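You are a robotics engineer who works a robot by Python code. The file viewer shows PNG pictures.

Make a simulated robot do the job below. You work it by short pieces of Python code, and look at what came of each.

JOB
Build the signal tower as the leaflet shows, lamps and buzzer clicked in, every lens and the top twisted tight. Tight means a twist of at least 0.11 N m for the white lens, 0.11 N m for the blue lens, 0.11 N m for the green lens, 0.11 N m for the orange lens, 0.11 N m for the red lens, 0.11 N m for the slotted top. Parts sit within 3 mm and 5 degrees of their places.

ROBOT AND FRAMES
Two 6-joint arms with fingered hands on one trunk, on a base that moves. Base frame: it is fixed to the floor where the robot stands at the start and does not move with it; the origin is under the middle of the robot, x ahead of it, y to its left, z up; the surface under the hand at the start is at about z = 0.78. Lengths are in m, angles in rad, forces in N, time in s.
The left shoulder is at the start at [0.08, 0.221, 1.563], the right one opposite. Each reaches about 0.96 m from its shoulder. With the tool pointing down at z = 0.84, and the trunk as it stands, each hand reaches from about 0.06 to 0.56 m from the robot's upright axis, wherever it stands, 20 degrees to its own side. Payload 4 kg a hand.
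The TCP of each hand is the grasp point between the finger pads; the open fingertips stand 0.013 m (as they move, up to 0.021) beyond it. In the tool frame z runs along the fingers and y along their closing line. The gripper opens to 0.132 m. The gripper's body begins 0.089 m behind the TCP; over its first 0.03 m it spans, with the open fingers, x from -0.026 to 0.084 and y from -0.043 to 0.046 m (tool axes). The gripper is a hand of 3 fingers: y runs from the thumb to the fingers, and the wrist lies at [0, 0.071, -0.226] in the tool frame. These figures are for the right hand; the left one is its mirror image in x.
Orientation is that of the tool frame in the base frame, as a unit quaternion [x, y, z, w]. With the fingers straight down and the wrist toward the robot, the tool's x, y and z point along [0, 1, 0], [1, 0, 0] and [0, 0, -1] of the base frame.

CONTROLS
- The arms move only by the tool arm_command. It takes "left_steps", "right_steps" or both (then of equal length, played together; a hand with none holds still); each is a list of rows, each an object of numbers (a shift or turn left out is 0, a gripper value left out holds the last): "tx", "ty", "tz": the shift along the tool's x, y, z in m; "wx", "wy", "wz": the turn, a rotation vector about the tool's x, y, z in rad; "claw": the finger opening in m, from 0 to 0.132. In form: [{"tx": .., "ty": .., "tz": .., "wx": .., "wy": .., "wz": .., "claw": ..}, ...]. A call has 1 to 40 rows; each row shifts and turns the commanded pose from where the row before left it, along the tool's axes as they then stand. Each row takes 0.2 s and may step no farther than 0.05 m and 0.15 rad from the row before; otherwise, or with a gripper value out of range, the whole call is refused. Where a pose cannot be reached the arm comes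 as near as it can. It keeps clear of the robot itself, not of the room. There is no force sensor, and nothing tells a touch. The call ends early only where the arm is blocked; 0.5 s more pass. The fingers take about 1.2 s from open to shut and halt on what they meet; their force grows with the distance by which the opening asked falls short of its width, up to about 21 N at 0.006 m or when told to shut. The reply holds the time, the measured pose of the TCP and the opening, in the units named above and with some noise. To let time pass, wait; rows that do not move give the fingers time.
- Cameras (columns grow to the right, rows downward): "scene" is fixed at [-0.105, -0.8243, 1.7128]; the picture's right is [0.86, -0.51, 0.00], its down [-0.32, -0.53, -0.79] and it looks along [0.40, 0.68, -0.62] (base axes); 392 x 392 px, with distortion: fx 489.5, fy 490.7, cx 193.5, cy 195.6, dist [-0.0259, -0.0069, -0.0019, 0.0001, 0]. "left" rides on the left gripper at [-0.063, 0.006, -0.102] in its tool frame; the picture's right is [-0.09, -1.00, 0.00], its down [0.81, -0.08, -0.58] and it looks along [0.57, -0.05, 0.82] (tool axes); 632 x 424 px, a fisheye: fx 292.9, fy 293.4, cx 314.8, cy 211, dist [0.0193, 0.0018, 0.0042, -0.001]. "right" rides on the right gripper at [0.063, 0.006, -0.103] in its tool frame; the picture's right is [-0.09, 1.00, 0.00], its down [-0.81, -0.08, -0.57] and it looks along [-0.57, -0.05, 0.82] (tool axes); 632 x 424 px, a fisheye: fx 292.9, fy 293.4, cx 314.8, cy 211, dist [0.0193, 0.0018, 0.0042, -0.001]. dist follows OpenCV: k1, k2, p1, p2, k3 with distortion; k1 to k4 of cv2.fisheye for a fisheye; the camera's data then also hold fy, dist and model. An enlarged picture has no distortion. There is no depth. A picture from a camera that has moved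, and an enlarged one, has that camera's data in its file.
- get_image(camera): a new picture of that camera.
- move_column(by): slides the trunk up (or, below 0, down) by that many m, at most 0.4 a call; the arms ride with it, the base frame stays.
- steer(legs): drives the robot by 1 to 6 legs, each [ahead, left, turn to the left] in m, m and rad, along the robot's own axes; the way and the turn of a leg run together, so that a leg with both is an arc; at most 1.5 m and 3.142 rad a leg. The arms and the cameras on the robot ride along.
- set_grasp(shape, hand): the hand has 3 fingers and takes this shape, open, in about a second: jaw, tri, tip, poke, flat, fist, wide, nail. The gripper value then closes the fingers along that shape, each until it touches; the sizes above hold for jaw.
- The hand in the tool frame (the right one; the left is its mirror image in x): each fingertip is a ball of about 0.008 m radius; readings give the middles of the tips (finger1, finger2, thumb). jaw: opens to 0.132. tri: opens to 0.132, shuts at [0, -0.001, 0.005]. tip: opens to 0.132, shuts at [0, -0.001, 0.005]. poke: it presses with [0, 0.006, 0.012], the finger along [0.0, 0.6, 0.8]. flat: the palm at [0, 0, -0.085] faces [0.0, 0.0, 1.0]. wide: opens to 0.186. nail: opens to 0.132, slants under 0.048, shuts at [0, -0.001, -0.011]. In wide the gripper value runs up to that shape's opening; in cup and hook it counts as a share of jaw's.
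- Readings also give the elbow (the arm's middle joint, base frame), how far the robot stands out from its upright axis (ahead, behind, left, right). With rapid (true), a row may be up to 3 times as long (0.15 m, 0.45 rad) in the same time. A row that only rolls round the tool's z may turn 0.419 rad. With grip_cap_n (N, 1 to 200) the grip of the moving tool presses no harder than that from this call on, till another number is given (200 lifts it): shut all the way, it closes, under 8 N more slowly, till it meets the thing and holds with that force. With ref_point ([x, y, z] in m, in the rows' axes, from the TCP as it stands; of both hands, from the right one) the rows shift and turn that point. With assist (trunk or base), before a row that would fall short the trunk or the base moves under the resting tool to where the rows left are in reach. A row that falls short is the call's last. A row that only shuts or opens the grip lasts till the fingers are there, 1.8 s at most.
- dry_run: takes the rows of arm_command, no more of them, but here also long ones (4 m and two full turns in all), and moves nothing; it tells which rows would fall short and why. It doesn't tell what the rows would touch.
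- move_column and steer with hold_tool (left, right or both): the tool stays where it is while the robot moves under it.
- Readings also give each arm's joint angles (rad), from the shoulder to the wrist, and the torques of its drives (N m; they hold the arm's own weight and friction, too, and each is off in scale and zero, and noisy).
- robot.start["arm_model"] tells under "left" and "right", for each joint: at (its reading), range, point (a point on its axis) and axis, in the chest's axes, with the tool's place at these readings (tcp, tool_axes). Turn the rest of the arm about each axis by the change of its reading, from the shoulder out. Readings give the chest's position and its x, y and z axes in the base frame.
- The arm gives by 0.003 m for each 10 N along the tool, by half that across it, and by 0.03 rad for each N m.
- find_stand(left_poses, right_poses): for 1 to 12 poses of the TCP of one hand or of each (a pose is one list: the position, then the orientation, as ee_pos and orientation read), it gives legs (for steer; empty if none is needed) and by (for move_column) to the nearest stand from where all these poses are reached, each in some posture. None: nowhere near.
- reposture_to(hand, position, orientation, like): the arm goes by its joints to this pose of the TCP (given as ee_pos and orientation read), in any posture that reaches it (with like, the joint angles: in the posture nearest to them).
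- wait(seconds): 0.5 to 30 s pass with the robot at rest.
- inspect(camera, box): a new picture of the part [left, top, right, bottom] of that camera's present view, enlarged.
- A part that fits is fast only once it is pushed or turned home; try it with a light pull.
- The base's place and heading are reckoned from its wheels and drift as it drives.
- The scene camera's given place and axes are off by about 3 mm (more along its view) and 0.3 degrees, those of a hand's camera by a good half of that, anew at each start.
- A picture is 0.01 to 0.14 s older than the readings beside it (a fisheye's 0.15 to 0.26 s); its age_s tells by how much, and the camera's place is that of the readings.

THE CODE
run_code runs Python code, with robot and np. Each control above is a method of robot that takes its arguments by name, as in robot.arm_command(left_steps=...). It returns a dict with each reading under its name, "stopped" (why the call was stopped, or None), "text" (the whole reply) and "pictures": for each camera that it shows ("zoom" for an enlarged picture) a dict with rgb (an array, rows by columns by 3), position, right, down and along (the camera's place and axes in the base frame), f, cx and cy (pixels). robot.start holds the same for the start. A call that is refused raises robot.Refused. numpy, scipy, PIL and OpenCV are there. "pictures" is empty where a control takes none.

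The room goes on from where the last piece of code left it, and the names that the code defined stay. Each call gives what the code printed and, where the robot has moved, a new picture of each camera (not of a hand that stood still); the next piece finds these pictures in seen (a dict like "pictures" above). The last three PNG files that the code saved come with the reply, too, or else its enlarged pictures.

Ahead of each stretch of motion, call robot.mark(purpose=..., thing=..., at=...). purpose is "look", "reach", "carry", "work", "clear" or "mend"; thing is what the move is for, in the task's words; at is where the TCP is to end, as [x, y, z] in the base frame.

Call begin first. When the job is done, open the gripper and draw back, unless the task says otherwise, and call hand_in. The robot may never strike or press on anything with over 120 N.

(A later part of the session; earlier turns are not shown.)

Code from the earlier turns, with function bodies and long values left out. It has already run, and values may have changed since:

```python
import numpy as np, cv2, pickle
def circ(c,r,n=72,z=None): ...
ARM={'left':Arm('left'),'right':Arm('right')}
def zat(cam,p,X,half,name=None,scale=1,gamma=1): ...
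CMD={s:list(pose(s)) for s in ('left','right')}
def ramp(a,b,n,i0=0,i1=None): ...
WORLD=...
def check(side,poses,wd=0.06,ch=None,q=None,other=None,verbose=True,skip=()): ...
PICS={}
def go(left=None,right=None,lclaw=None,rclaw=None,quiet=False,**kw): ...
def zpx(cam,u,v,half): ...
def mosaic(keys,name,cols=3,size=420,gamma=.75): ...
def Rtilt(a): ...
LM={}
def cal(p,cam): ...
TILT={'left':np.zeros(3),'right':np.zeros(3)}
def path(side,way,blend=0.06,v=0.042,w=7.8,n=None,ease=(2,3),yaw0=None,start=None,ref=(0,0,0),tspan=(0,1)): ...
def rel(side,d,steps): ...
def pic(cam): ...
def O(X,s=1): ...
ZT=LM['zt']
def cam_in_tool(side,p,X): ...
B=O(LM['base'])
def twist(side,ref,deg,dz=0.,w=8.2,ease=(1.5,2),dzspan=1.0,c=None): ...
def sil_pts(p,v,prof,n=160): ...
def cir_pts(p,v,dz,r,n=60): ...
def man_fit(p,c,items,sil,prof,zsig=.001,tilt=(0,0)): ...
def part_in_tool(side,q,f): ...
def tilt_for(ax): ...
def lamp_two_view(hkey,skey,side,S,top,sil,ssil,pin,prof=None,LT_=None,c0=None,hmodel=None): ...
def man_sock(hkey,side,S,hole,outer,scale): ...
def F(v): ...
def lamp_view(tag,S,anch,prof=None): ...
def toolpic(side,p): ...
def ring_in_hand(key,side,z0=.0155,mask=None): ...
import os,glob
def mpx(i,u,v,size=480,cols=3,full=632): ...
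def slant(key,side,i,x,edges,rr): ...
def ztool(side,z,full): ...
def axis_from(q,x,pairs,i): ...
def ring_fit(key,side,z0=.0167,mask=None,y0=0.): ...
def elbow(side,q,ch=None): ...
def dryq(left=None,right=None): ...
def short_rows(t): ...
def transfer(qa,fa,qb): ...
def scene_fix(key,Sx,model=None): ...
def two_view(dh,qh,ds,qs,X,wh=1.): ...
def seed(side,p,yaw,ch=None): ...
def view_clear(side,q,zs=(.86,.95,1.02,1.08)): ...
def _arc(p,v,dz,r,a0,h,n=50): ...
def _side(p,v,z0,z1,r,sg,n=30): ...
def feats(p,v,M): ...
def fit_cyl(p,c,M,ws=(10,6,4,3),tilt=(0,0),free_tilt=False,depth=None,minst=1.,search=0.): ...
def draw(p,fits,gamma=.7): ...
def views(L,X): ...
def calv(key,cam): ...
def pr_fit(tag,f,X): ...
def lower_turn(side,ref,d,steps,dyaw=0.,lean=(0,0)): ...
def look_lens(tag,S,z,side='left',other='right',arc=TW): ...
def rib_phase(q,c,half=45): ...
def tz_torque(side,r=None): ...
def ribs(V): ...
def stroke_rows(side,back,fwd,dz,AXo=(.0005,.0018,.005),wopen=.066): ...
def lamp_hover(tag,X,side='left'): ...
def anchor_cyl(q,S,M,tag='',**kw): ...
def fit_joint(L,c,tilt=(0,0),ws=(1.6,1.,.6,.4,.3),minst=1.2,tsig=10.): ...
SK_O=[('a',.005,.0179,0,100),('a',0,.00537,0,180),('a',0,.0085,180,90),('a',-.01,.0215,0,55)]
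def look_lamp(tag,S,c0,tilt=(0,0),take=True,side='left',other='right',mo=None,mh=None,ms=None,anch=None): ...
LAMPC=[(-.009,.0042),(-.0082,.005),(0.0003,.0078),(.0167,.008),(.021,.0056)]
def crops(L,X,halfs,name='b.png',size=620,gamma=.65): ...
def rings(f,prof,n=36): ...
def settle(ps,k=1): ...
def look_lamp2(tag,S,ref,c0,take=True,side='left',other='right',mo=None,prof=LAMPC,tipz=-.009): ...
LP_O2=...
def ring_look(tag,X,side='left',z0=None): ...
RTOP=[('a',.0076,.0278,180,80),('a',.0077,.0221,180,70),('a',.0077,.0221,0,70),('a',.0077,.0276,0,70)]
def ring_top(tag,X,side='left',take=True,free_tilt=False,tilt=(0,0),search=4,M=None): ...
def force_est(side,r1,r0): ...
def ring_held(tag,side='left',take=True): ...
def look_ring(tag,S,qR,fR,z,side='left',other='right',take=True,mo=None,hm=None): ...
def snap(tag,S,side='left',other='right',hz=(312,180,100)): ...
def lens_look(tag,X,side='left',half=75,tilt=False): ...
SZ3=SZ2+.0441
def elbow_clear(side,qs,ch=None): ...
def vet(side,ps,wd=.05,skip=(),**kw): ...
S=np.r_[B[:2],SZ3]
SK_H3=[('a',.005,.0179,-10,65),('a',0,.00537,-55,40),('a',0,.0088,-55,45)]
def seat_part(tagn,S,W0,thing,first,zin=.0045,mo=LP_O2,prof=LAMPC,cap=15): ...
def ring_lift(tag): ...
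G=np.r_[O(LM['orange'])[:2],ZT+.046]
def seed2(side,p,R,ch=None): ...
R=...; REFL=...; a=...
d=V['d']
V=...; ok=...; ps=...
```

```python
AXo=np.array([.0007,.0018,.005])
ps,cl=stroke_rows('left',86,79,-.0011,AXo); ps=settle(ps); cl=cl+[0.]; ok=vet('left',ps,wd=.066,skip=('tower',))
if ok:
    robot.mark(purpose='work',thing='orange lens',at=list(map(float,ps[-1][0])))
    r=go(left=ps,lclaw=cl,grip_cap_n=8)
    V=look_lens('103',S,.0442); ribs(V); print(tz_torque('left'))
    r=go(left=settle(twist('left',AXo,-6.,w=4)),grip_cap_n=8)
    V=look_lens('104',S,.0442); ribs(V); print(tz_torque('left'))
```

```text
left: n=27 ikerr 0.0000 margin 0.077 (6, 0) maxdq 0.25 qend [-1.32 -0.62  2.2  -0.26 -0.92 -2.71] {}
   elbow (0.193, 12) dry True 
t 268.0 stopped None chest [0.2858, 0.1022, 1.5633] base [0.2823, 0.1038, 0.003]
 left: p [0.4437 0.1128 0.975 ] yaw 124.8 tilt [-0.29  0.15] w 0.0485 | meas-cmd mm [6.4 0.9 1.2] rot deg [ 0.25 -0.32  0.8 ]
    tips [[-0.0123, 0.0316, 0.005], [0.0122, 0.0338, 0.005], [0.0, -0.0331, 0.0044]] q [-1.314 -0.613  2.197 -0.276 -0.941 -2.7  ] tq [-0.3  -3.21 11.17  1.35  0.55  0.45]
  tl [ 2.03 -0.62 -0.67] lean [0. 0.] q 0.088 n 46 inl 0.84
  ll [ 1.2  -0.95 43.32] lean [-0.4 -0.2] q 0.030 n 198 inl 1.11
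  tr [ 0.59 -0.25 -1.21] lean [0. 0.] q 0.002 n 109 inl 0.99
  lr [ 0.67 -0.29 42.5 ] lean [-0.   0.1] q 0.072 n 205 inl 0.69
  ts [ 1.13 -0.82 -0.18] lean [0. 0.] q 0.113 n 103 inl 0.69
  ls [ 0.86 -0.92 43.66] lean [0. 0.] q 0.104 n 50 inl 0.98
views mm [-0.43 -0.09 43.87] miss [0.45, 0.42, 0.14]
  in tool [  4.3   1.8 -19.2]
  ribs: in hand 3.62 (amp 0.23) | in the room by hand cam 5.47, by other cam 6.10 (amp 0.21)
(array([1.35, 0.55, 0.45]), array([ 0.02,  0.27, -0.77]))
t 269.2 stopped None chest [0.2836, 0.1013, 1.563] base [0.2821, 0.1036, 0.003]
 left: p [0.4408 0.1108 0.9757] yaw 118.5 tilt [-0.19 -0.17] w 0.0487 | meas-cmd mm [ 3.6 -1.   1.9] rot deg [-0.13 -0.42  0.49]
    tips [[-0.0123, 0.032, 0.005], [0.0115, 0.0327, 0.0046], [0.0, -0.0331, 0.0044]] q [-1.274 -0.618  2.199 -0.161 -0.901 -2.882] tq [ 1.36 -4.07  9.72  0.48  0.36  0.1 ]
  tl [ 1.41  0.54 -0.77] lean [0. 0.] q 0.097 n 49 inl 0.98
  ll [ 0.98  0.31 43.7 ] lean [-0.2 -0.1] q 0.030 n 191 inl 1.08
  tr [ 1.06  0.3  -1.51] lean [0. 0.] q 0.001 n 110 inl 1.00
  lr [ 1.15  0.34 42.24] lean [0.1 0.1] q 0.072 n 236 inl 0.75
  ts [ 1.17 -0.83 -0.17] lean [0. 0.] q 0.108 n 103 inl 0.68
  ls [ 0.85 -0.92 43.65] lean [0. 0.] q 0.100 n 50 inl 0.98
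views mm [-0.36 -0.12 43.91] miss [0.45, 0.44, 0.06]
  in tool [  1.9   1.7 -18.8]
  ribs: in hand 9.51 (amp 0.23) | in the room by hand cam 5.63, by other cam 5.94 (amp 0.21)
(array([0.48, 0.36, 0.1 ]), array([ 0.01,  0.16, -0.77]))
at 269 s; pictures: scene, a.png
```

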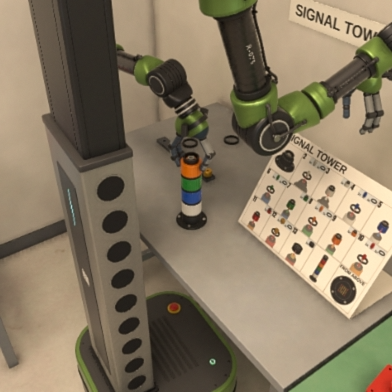

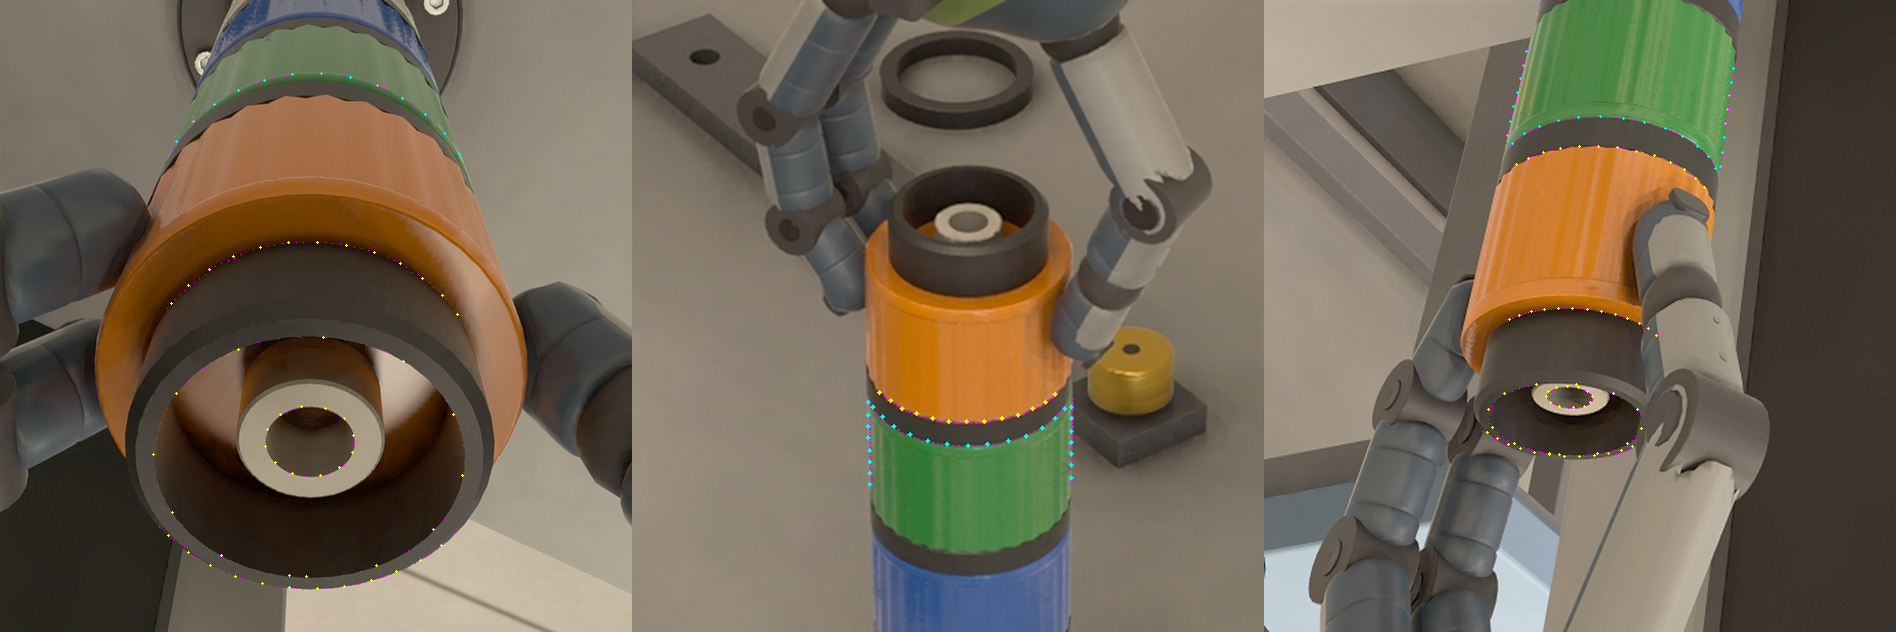

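```python
SZ4=SZ3+.0439; WORLD['tower'][2]=SZ4+.005
REFP=np.array([.0005,.0016,.0215]); LR=np.r_[O(LM['lr'])[:2],.7925]
P,R=CMD['left']; hold=[(P,R)]*2; TILT['left']=np.radians([-3.5,0,0]); c0=P+R@REFP; A=LR+[-.0012,.002,-.001]
for YL in (-115,-105,-95,-85):
    way=[(c0[0],c0[1],SZ4+.022,-238),(.52,.21,SZ4+.012,-186),(.575,.33,.90,(YL-186)/2+10),(A[0],A[1],A[2]+.04,YL)]
    ps=hold+settle(path('left',way,blend=[.012,.06,.08],ref=REFP,ease=(2,3),tspan=(.3,1),w=8.3)); n=len(ps)
    ok=vet('left',ps); qs=check('left',ps,verbose=False)
    if ok and elbow_clear('left',qs)[0]>.012: break
print(YL)
if ok:
    robot.mark(purpose='reach',thing='red lamp',at=list(map(float,ps[-1][0])))
    r=go(left=ps,lclaw=[.066]*11+ramp(.066,.034,n-11,0,6))
    q,f,a=lamp_hover('105',LR)
    X1=np.r_[O(LM['r1'])[:2],ZT]; p=pic('left'); PICS['h105r']=zat('left',p,X1,60); q1=cal(PICS['h105r'],'left'); f1=fit_cyl(q1,X1,RTOP,search=5,ws=(8,6,4,3,2),depth=.004,minst=.4); pr_fit('ring r1',f1,X1)
    mosaic([draw(q,[f]),draw(q1,[f1])],'a.png',cols=2,size=632)
```

```text
left: n=22 ikerr 0.0000 margin 0.099 (6, 0) maxdq 0.15 qend [ 0.33 -0.42  1.73 -0.57 -0.93 -2.07] {'lr': (0.033, 'finger', 19), 'bar2': (0.048, 'finger', 21), 'bar3': (0.047, 'finger', 20), 'bar4': (0.043, 'finger', 20), 'bar5': (0.048, 'finger', 21), 'tower': (-0.005, 'finger', 2)}
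   elbow (0.005, 18) dry True 
left: n=23 ikerr 0.0000 margin 0.099 (6, 0) maxdq 0.13 qend [ 0.3  -0.4   1.72 -0.62 -1.04 -1.88] {'lr': (0.033, 'finger', 20), 'bar2': (0.048, 'finger', 22), 'bar3': (0.047, 'finger', 21), 'bar4': (0.043, 'finger', 21), 'bar5': (0.046, 'finger', 21), 'tower': (-0.005, 'finger', 2)}
   elbow (0.012, 19) dry True 
left: n=25 ikerr 0.0000 margin 0.099 (6, 0) maxdq 0.10 qend [ 0.28 -0.38  1.71 -0.65 -1.16 -1.72] {'lr': (0.033, 'finger', 22), 'bar2': (0.048, 'finger', 24), 'bar3': (0.047, 'finger', 23), 'bar4': (0.043, 'finger', 23), 'bar5': (0.046, 'finger', 24), 'tower': (-0.005, 'finger', 2)}
   elbow (0.018, 20) dry True 
-95
t 275.5 stopped None chest [0.2834, 0.1011, 1.5629] base [0.2822, 0.1037, 0.003]
 left: p [0.5791 0.4354 0.8539] yaw -94.8 tilt [-0.26 -3.43] w 0.0336 | meas-cmd mm [2.9 0.2 1. ] rot deg [ 0.06 -0.04  0.19]
    tips [[-0.0121, 0.0254, 0.0047], [0.0119, 0.0244, 0.0043], [-0.0005, -0.0264, 0.0039]] q [ 0.264 -0.387  1.721 -0.653 -1.175 -1.703] tq [ 0.88  1.74  9.62 -0.47 -0.02  0.01]
left err mm [2.9 0.2 1. ] [ 3.6 -1.3  2.7]
  lamp [0.03 0.03 2.87] lean [0. 0.] q 0.063 n 202 inl 1.08
in tool [-1.9  0.8 60.4]
  ring r1 [-1.48 -0.01  3.36] lean [0. 0.] q 0.055 n 144 inl 0.84
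at 275 s; pictures: scene, left, a.png
```

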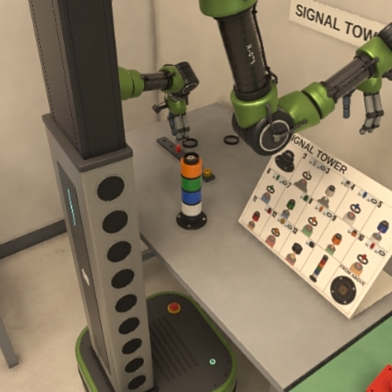

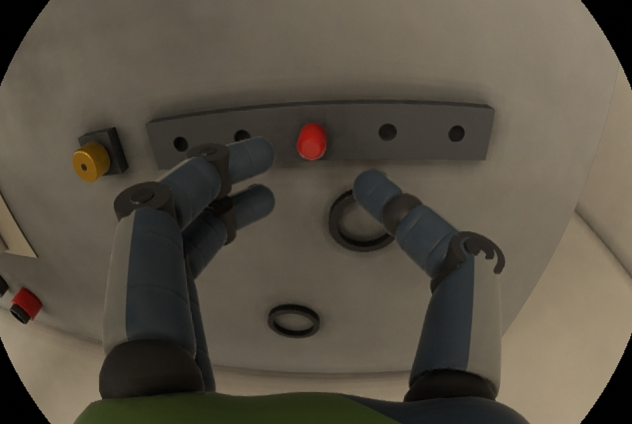

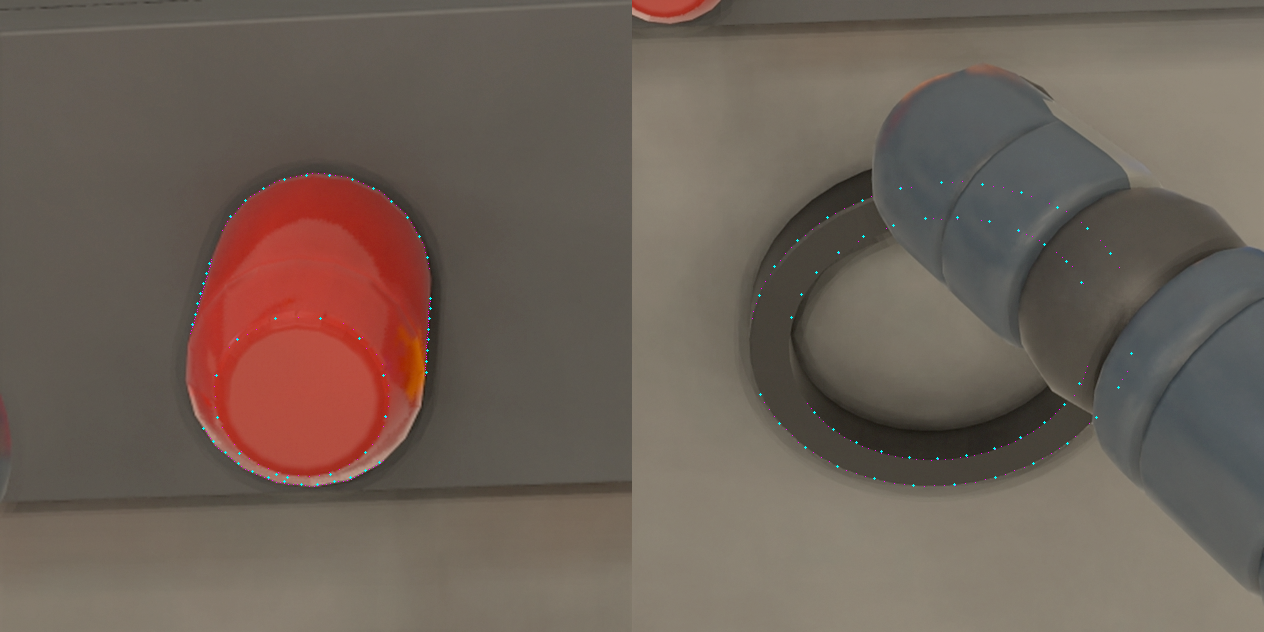

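```python
TG=np.array([.0003,.0016,.0197]); P,R=CMD['left']; d=R@(a-TG); print(d)
ps=rel('left',d,[(.4,.4,.1),(.85,.85,.35),(1,1,.65),(1,1,.88),(1,1,1),(1,1,1),(1,1,1)])
robot.mark(purpose='reach',thing='red lamp',at=list(map(float,ps[-1][0])))
r=go(left=ps,lclaw=[None]*6+[0.],grip_cap_n=15)
PICS['h106']=zpx('left',310,185,42); mosaic(['h106','h87'],'a.png',cols=2,size=600)
```

```text
[-0.0023 -0.0015 -0.0406]
t 278.5 stopped None chest [0.2836, 0.1014, 1.5629] base [0.2822, 0.1037, 0.003]
 left: p [0.5788 0.4332 0.8143] yaw -94.8 tilt [-0.37 -3.42] w 0.0065 | meas-cmd mm [ 5.  -0.5  2.1] rot deg [0.06 0.08 0.18]
    tips [[-0.0117, 0.0132, 0.005], [0.0123, 0.0132, 0.0052], [-0.0006, -0.0094, 0.0032]] q [ 0.253 -0.351  1.567 -0.688 -1.091 -1.616] tq [ 0.8   1.92  7.81 -0.5  -0.09  0.05]
at 279 s; pictures: scene, left, a.png
```

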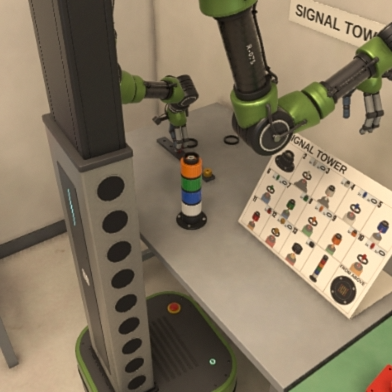

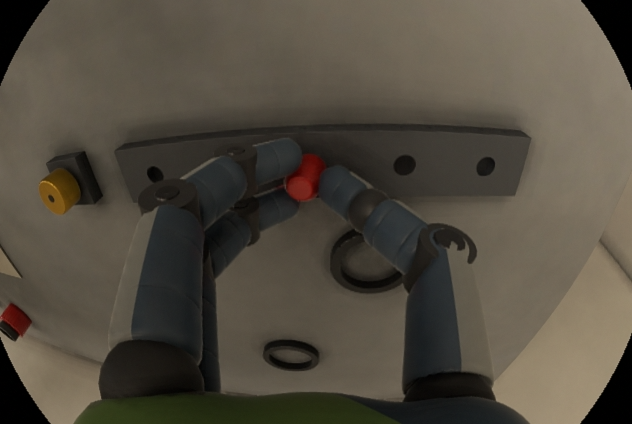

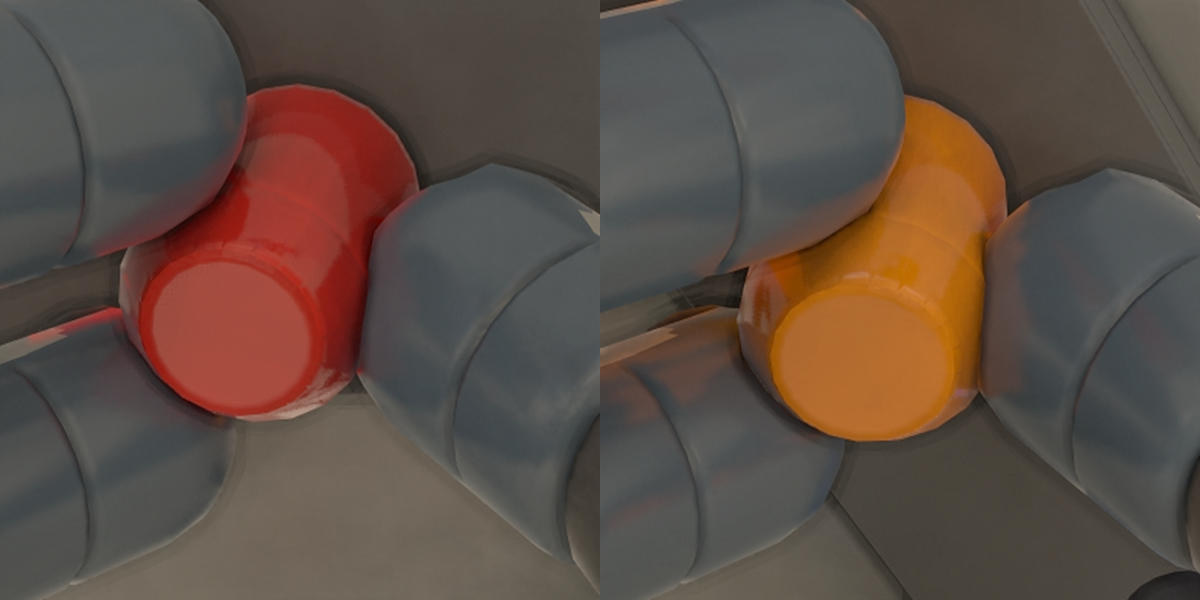

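```python
S=np.r_[B[:2],SZ4]; REFP=np.array([.0003,.0028,.0205]); P,R=CMD['left']; c0=P+R@REFP; A=S+[-.002,.0015,-.001]; TILT['left']=np.radians([-7.5,0,0])
for YT in (-166,-171,-176):
    way=[(c0[0],c0[1],c0[2]+.04,-96),(.578,.335,.91,-125),(.52,.21,SZ4+.028,-158),(A[0],A[1],A[2]+.032,YT),(A[0],A[1],A[2]+.022,YT)]
    ps=settle(path('left',way,blend=[.02,.08,.06,.01],ref=REFP,ease=(4,4),w=8.3,tspan=(.15,.9)))
    ok=vet('left',ps,wd=.01,skip=('lr',))
    if ok: break
print([np.round((p+R@REFP-c0)*1000).tolist() for p,R in ps[:5]],[np.round((p+R@REFP-A)*1000).tolist() for p,R in ps[-7:]])
if ok:
    robot.mark(purpose='carry',thing='red lamp',at=list(map(float,ps[-1][0])))
    r=go(left=ps,grip_cap_n=15); WORLD['cyl'].pop('lr',None)
    W0=look_lamp('107',S,S+[0,0,.022],anch=(SK_H3,SK_O,SK_O))
    cv=rings(W0['f'],LAMPC)+[circ(S,.00537,30)]
    crops([(W0['qh'],cv),(W0['qs'],cv),(W0['qo'],cv)],S+[0,0,.022],[.02,.03,.03])
```

```text
left: n=17 ikerr 0.0000 margin 0.147 (5, 14) maxdq 0.20 qend [-1.38 -0.42  2.29 -0.59 -1.85 -1.69] {'bar1': (0.055, 'finger', 0), 'bar2': (0.024, 'finger', 0), 'bar3': (0.011, 'finger', 0), 'bar4': (0.009, 'finger', 0), 'bar5': (0.031, 'finger', 0), 'tower': (0.019, 'finger', 15)}
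   elbow (0.017, 3) dry True 
[[0.0, 0.0, 5.0], [0.0, -0.0, 20.0], [0.0, -6.0, 45.0], [1.0, -29.0, 64.0], [2.0, -56.0, 86.0]] [[74.0, 88.0, 25.0], [49.0, 57.0, 30.0], [26.0, 30.0, 31.0], [9.0, 10.0, 32.0], [0.0, 0.0, 27.0], [0.0, 0.0, 22.0], [0.0, 0.0, 22.0]]
t 282.4 stopped None chest [0.2834, 0.1011, 1.5629] base [0.2822, 0.1037, 0.003]
 left: p [0.4447 0.1124 1.0365] yaw -165.7 tilt [-7.53 -1.68] w 0.0052 | meas-cmd mm [ 3.6 -1.4  0.3] rot deg [0.17 0.28 0.32]
    tips [[-0.0119, 0.0118, 0.004], [0.0125, 0.0122, 0.005], [-0.0008, -0.0091, 0.0043]] q [-1.382 -0.405  2.281 -0.592 -1.864 -1.686] tq [ 1.21  0.13  9.54 -0.43  0.04 -0.04]
  anchor hand [ 1.18 -1.03  0.46] lean [0. 0.] q 0.052 n 118 inl 0.79
  anchor scene [ 1.1  -0.62  0.04] lean [0. 0.] q 0.107 n 190 inl 0.85
  anchor other [ 0.75 -0.06 -1.58] lean [0. 0.] q 0.077 n 195 inl 0.93
views mm [-0.67 -0.39 22.13] miss [0.16, 0.16, 0.33]
  lamp [-0.71 -0.51 22.18] lean [0.1 1.7] q 0.069 n 86 inl 0.90
  tip [-0.72 -0.77 13.18] in tool [array([-0.2,  3.6, 19.9]), array([ -1.7,   7.2, -56.8])]
crop (42, 34, 576, 568) 1.161
crop (143, 102, 283, 242) 4.429
crop (233, 217, 427, 411) 3.196
at 282 s; pictures: scene, left, a.png, b.png
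```

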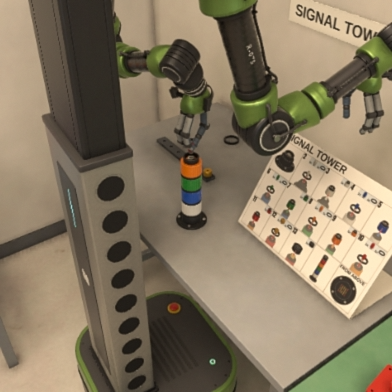

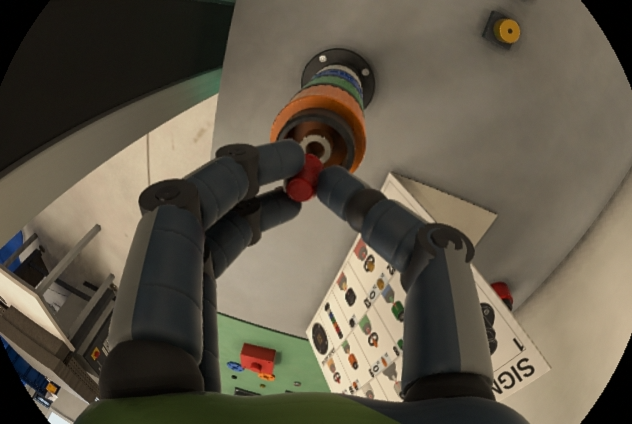

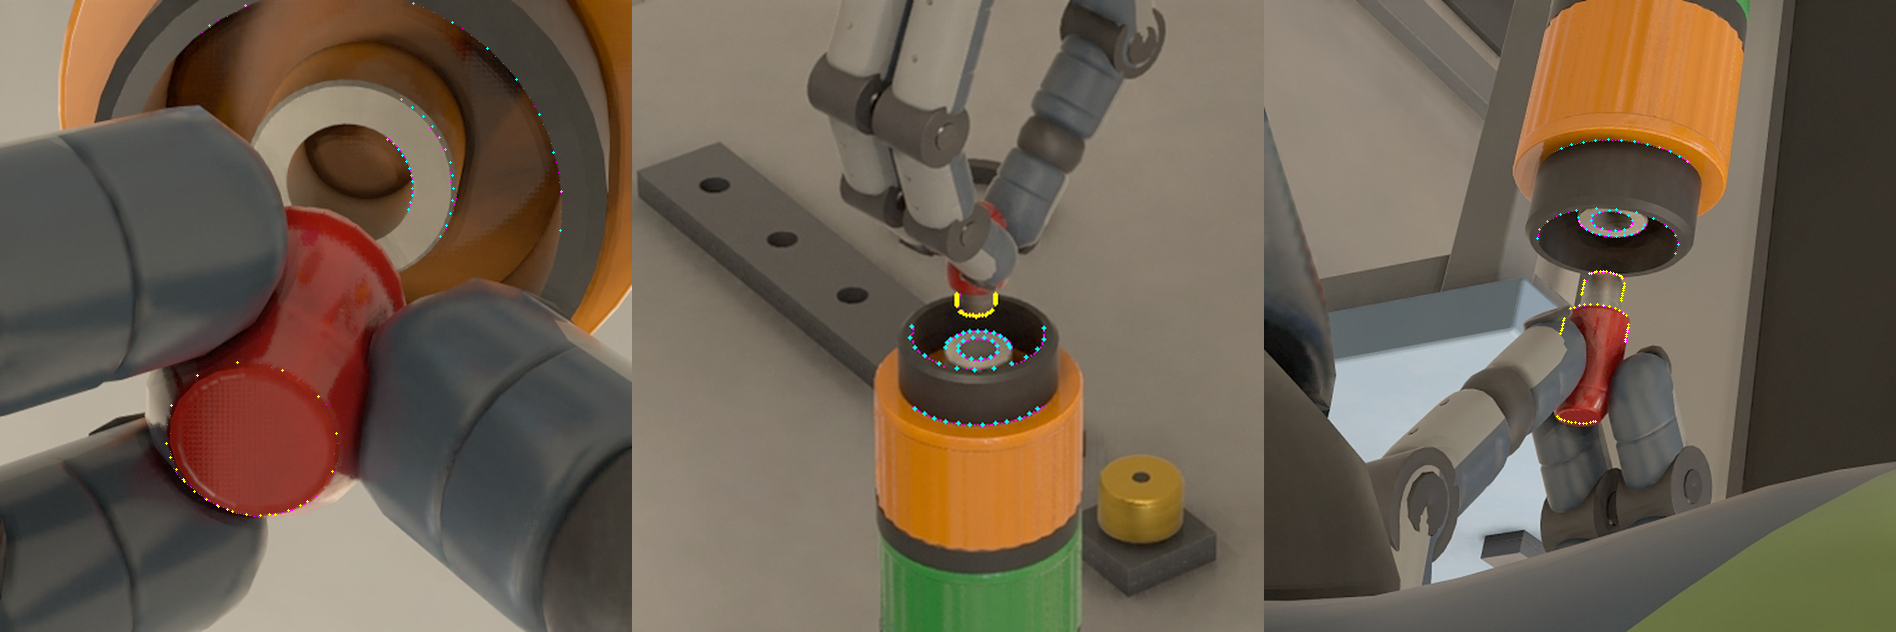

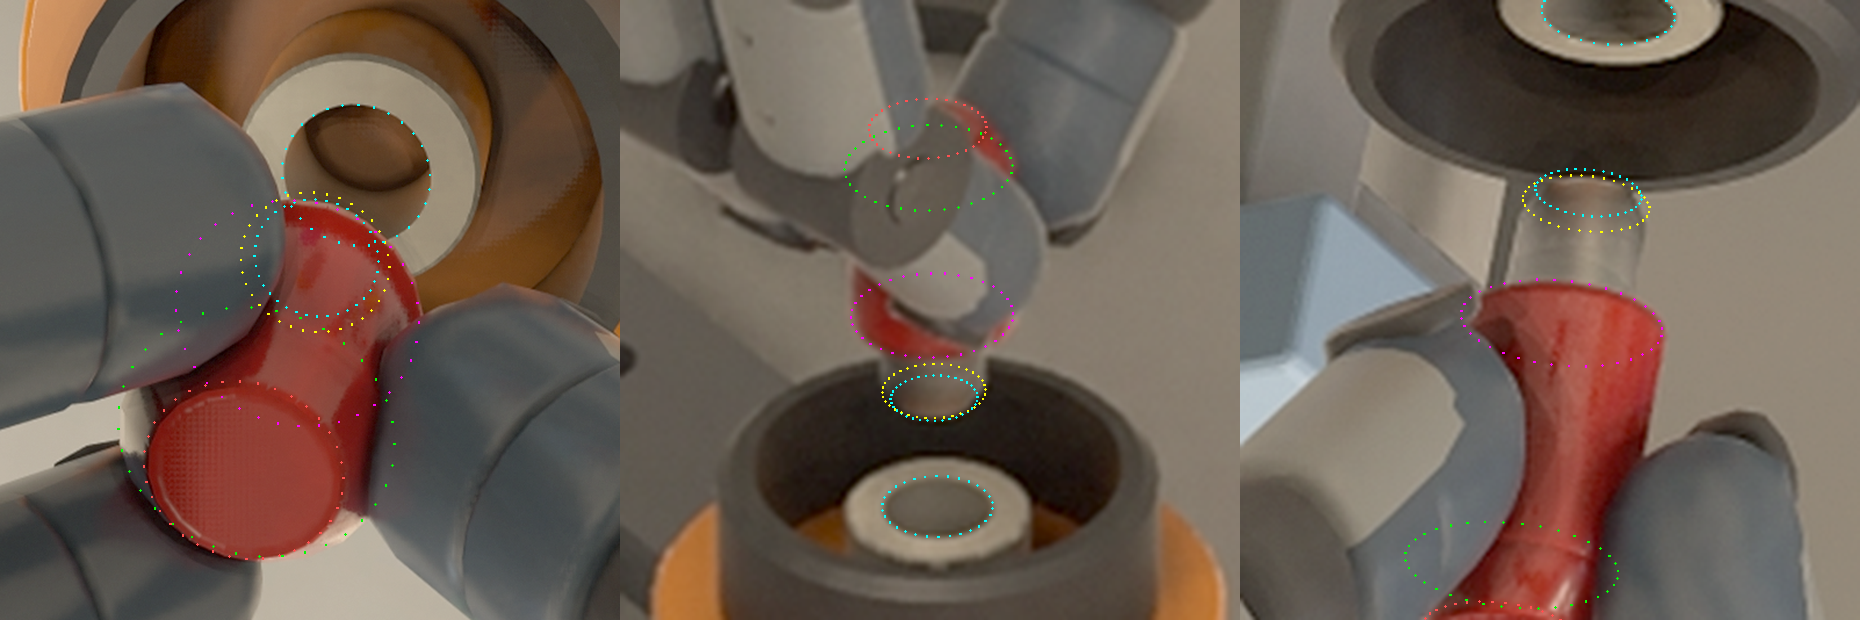

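```python
REFT=W0['ref'].copy(); e=W0['tip']-S; ln=-np.degrees(W0['f']['tilt'])
ps=settle(lower_turn('left',REFT,[-e[0],-e[1],.002-e[2]],[(.5,.5,.25),(.9,.9,.6),(1,1,.88),(1,1,1)],lean=ln))
robot.mark(purpose='carry',thing='red lamp',at=list(map(float,ps[-1][0])))
r=go(left=ps,grip_cap_n=15)
W=look_lamp2('108',S,W0,S+[0,0,.011])
```

```text
t 283.8 stopped None chest [0.2835, 0.101, 1.5629] base [0.2822, 0.1037, 0.003]
 left: p [0.4464 0.1128 1.0262] yaw -165.6 tilt [-7.46 -0.29] w 0.0052 | meas-cmd mm [ 4.6 -1.   1.2] rot deg [-0.09  0.27  0.23]
    tips [[-0.0119, 0.0118, 0.004], [0.0125, 0.0122, 0.005], [-0.0008, -0.0091, 0.0043]] q [-1.381 -0.393  2.241 -0.599 -1.861 -1.688] tq [ 0.91  1.96  8.39 -0.57  0.07  0.02]
  anchor hand [ 2.59 -1.41  0.6 ] lean [0. 0.] q 0.020 n 66 inl 0.66
  anchor scene [ 1.1  -0.63  0.02] lean [0. 0.] q 0.003 n 89 inl 0.83
  anchor other [ 0.67 -0.16 -1.54] lean [0. 0.] q 0.003 n 95 inl 0.94
  carried over [ 0.7   1.25 12.36] lean [-0.   0.1] q 0.000 n 0 inl 0.00
  other [ 0.15  1.26 12.13] lean [-0.   0.1] q 0.081 n 224 inl 0.64
views mm [ 0.62  1.08 12.3 ] miss [0.07, 0.15]
  tip [0.62 1.06 3.3 ] in tool [-0.   3.7 20. ]
crop (29, 39, 563, 573) 1.161
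crop (145, 121, 283, 259) 4.493
crop (237, 175, 429, 367) 3.229
at 284 s; pictures: scene, left, b.png
```

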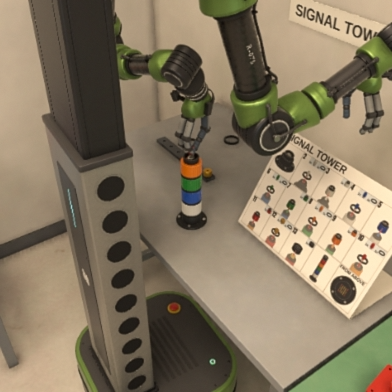

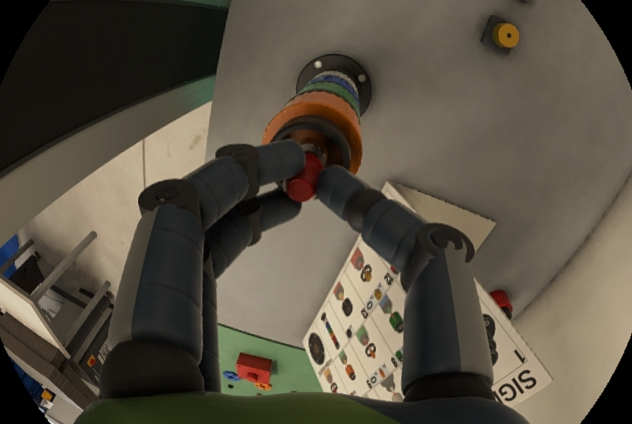

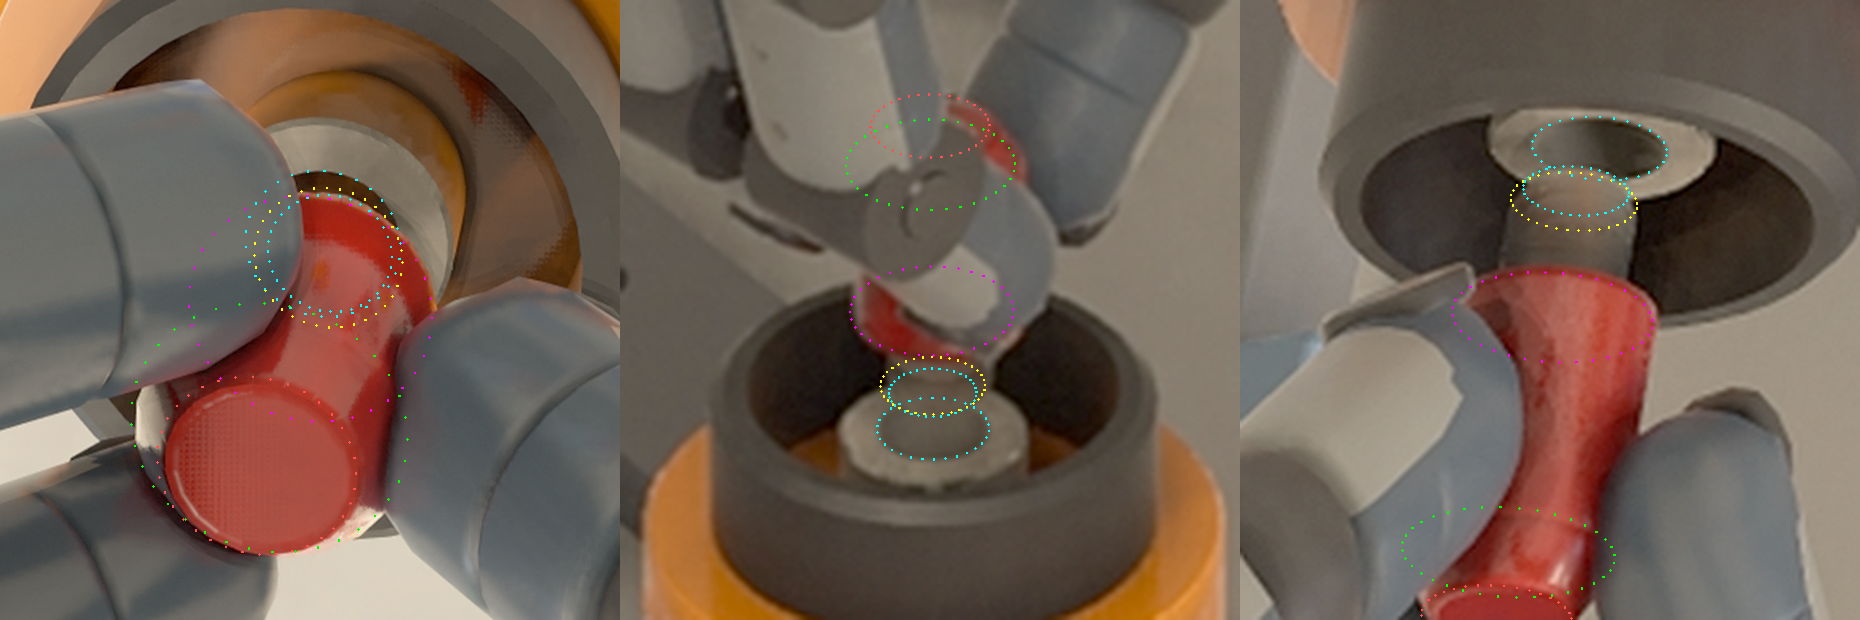

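```python
W=seat_part(109,S,W0,'red lamp',[-.0007,-.0010,-.0078])
```

```text
t 284.9 stopped None chest [0.2834, 0.1011, 1.5629] base [0.2822, 0.1037, 0.003]
 left: p [0.4454 0.1108 1.0195] yaw -165.6 tilt [-7.46 -0.29] w 0.0052 | meas-cmd mm [ 4.3 -2.   2.3] rot deg [-0.09  0.27  0.23]
    tips [[-0.0119, 0.0118, 0.004], [0.0125, 0.0122, 0.005], [-0.0008, -0.0091, 0.0043]] q [-1.388 -0.394  2.22  -0.595 -1.843 -1.669] tq [ 0.44  1.08  8.91 -0.45  0.13  0.15]
  anchor hand [ 1.05  0.15 -0.07] lean [0. 0.] q 0.039 n 66 inl 0.66
  anchor scene [ 1.08 -0.67 -0.04] lean [0. 0.] q 0.005 n 87 inl 0.79
  anchor other [ 0.78  0.   -1.58] lean [0. 0.] q 0.002 n 99 inl 0.98
  carried over [ 0.33 -1.17  4.75] lean [0. 0.] q 0.000 n 0 inl 0.00
  other [-0.88 -0.21  6.07] lean [0. 0.] q 0.114 n 167 inl 0.50
views mm [ 0.15 -0.61  6.48] miss [0.15, 0.3]
  tip [ 0.14 -0.62 -2.52] in tool [-0.8  3.9 18.2]
crop (23, 36, 565, 578) 1.144
crop (146, 135, 284, 273) 4.493
crop (248, 150, 440, 342) 3.229
NOT IN
at 285 s; pictures: scene, left, b.png
```

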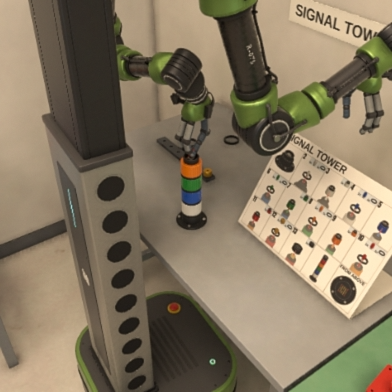

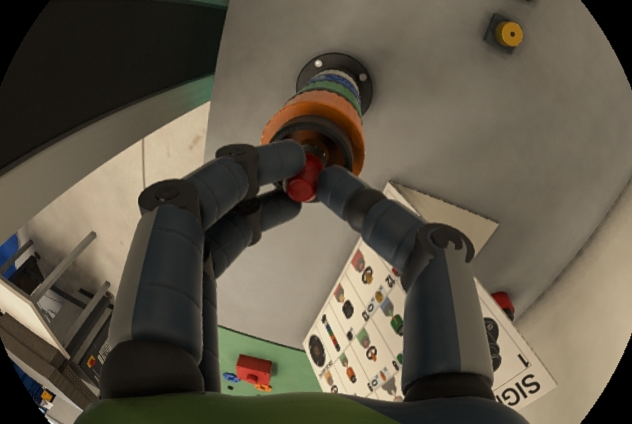

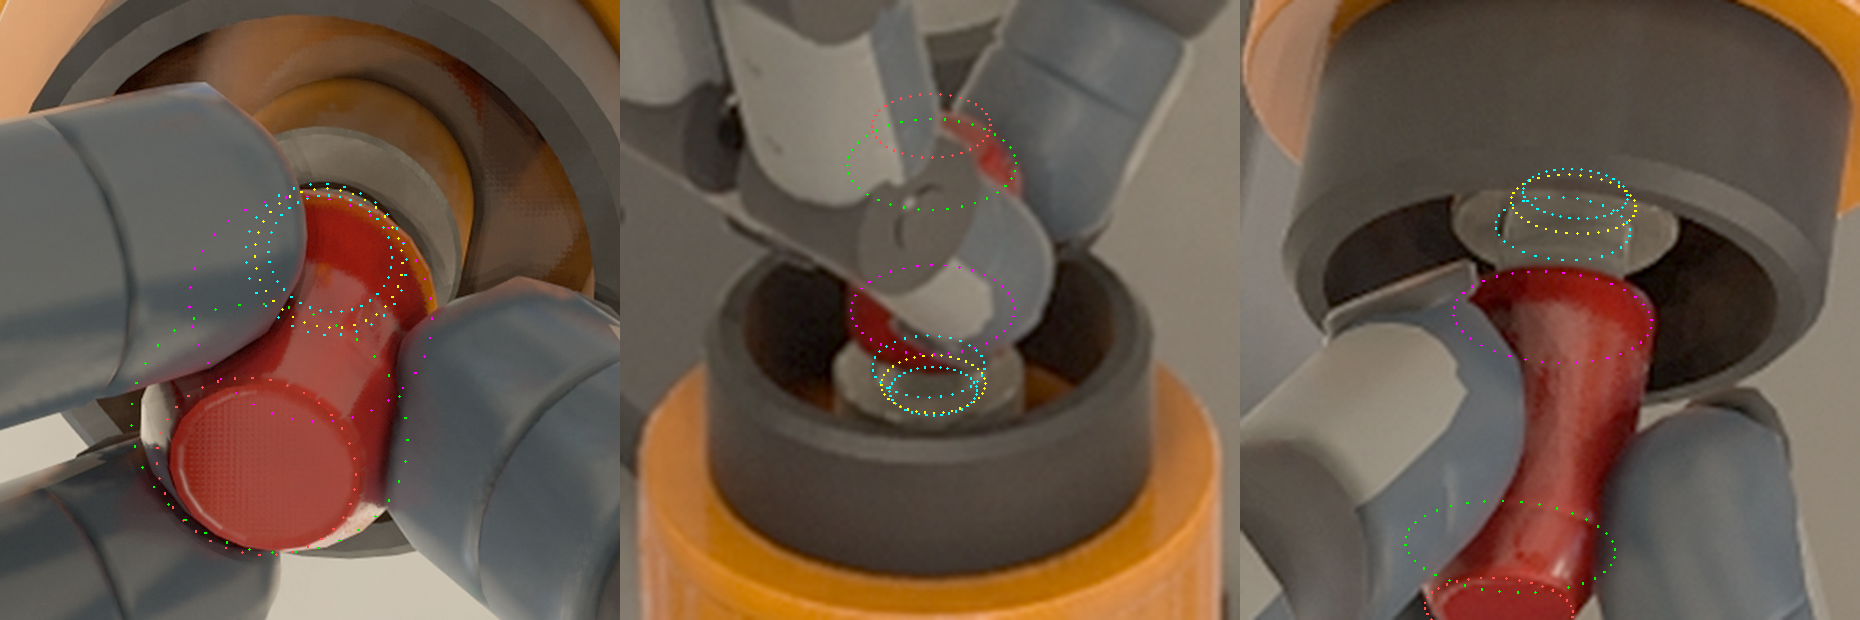

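```python
ps=settle(rel('left',[0,.0002,-.0110],[.25,.5,.75,1]),2)
robot.mark(purpose='work',thing='red lamp',at=list(map(float,ps[-1][0])))
r=go(left=ps,grip_cap_n=20)
LP_O3=[('a',.0004,.0078,20,50),('a',.021,.0054,180,60),('a',.021,.0054,0,60),('s',.001,.009,.008,1),('a',.0167,.008,10,35)]
W=look_lamp2('110',S,W0,S+[0,0,.0005],mo=LP_O2)
cv=rings(dict(c=S+[0,0,.0002],tilt=np.zeros(2)),LAMPC[2:]); crops([(W['qh'],cv),(W['qs'],cv),(W['qo'],cv)],S+[0,0,.008],[.02,.03,.03],name='c.png')
```

```text
t 286.2 stopped None chest [0.2832, 0.1016, 1.5631] base [0.2822, 0.1037, 0.003]
 left: p [0.4457 0.1125 1.0134] yaw -165.4 tilt [-7.28 -0.44] w 0.0072 | meas-cmd mm [ 4.6 -0.5  7.2] rot deg [-0.22  0.09  0.4 ]
    tips [[-0.0119, 0.0118, 0.004], [0.0114, 0.0108, 0.0046], [0.0002, -0.0085, 0.0036]] q [-1.384 -0.398  2.204 -0.592 -1.826 -1.656] tq [ 0.5  -0.74  4.06  0.4   0.33  0.41]
  anchor hand [-0.2  -0.8   0.39] lean [0. 0.] q 0.019 n 74 inl 0.74
  anchor scene [ 1.08 -0.63  0.01] lean [0. 0.] q 0.003 n 89 inl 0.81
  anchor other [ 0.74 -0.14 -1.64] lean [0. 0.] q 0.076 n 88 inl 0.76
  carried over [ 0.27  0.05 -1.69] lean [-0.1  0.2] q 0.000 n 0 inl 0.00
  other [-0.01 -0.2   0.3 ] lean [-0.1  0.2] q 0.081 n 180 inl 0.68
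views mm [-0.16  0.25 -0.01] miss [0.35, 0.71]
  tip [-0.15  0.21 -9.01] in tool [-0.5  4.2 18.3]
crop (20, 40, 560, 580) 1.148
crop (144, 146, 282, 284) 4.493
crop (246, 125, 438, 317) 3.229
crop (-10, 77, 559, 647) 1.088
crop (145, 131, 283, 269) 4.493
crop (240, 158, 432, 350) 3.229
at 286 s; pictures: scene, left, b.png, c.png
```

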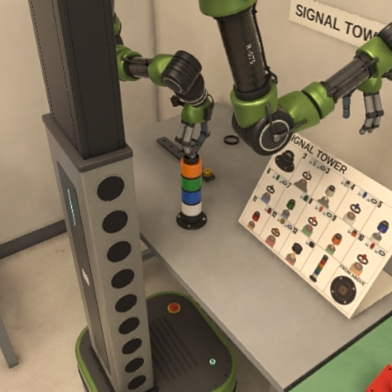

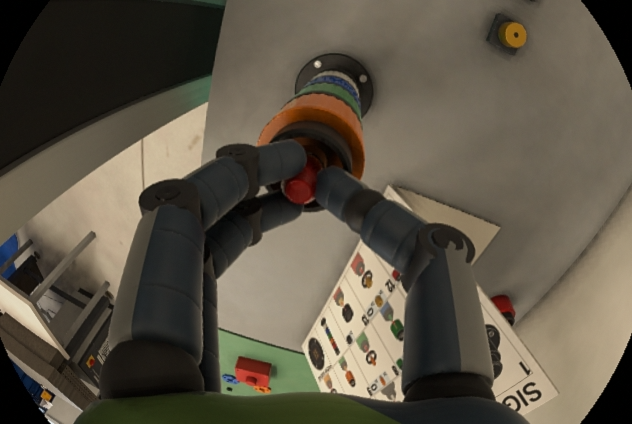

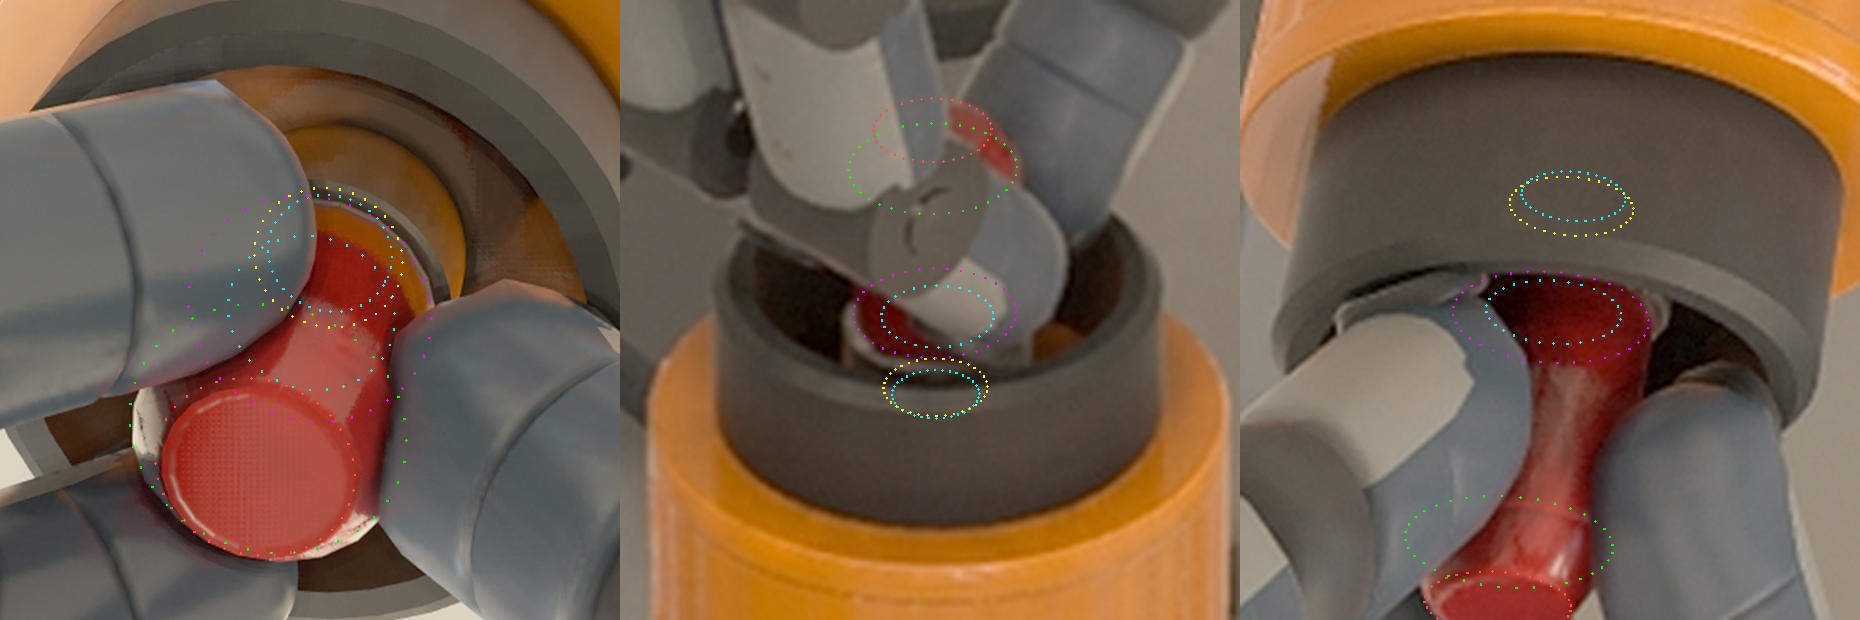

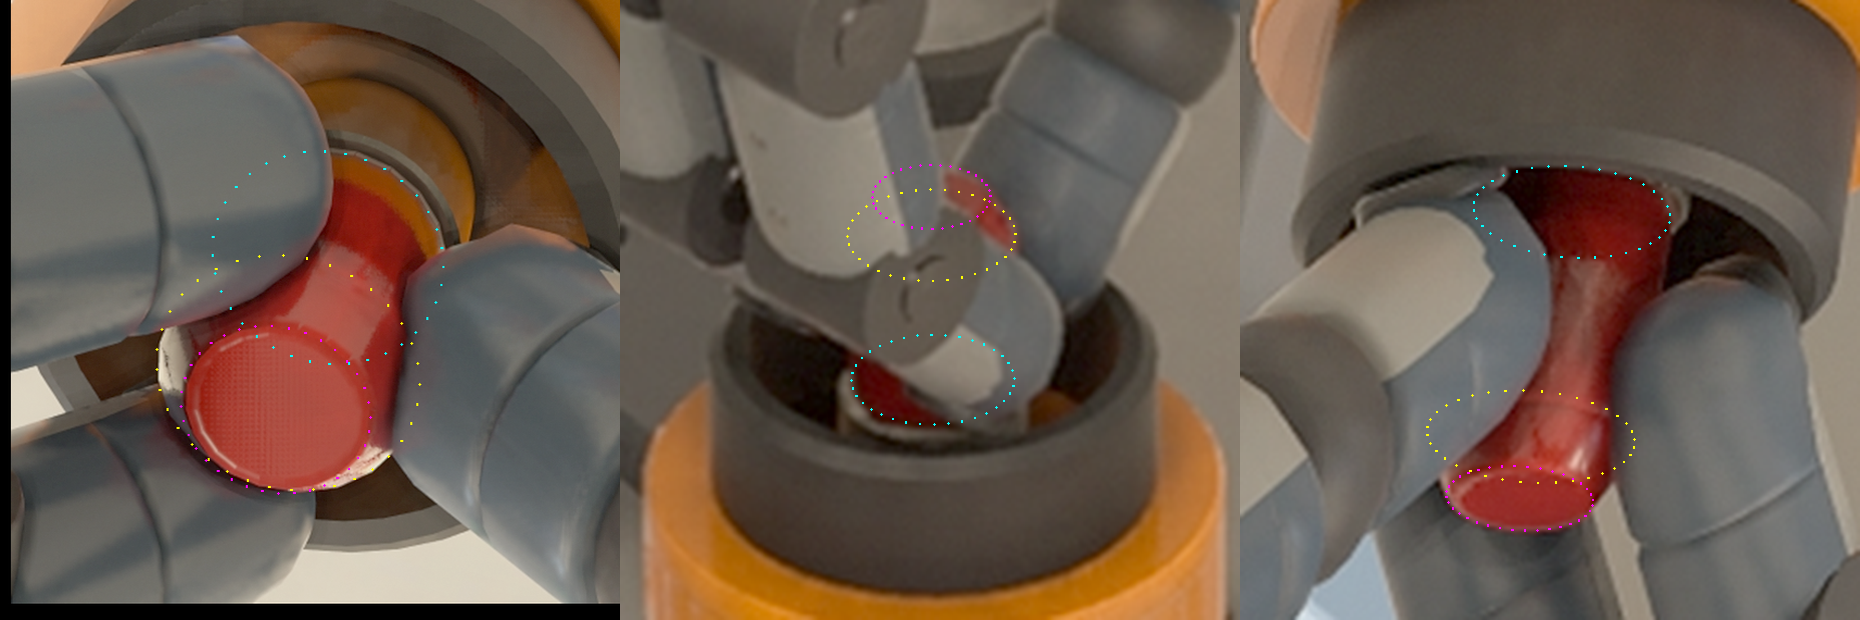

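```python
ps=settle(rel('left',[0,0,.0088],[.4,.75,1]),1)
robot.mark(purpose='work',thing='red lamp',at=list(map(float,ps[-1][0])))
r=go(left=ps,grip_cap_n=5)
W=look_lamp2('111',S,W0,S+[0,0,.001],mo=LP_O2); os.remove('b.png')
crops([(W['qh'],cv),(W['qs'],cv),(W['qo'],cv)],S+[0,0,.008],[.02,.03,.03],name='c.png')
```

```text
t 287.3 stopped None chest [0.2837, 0.1011, 1.5628] base [0.2822, 0.1037, 0.003]
 left: p [0.4457 0.1113 1.0154] yaw -165.6 tilt [-7.39 -0.2 ] w 0.0056 | meas-cmd mm [ 4.6 -1.7  0.4] rot deg [0.   0.2  0.23]
    tips [[-0.0113, 0.0127, 0.0055], [0.0112, 0.0125, 0.005], [-0.0008, -0.0097, 0.0044]] q [-1.389 -0.398  2.211 -0.595 -1.836 -1.662] tq [ 0.53  3.69 11.13 -0.6   0.17  0.11]
  anchor hand [ 1.61 -0.19  0.1 ] lean [0. 0.] q 0.020 n 72 inl 0.72
  anchor scene [ 1.08 -0.63  0.01] lean [0. 0.] q 0.013 n 86 inl 0.81
  anchor other [ 0.64 -0.14 -1.45] lean [0. 0.] q 0.076 n 93 inl 0.80
  carried over [-0.1   0.29  1.38] lean [-0.2  0. ] q 0.000 n 0 inl 0.00
  other [ 0.14 -0.31  0.38] lean [-0.2  0. ] q 0.079 n 187 inl 0.71
views mm [-0.06 -0.22  0.29] miss [0.01, 0.03]
  tip [-0.03 -0.22 -8.71] in tool [ 0.4  3.5 21. ]
crop (33, 39, 563, 569) 1.17
crop (145, 146, 283, 284) 4.493
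crop (246, 126, 438, 318) 3.229
crop (5, 69, 563, 627) 1.111
crop (145, 131, 283, 269) 4.493
crop (239, 158, 431, 350) 3.229
at 287 s; pictures: scene, c.png
```

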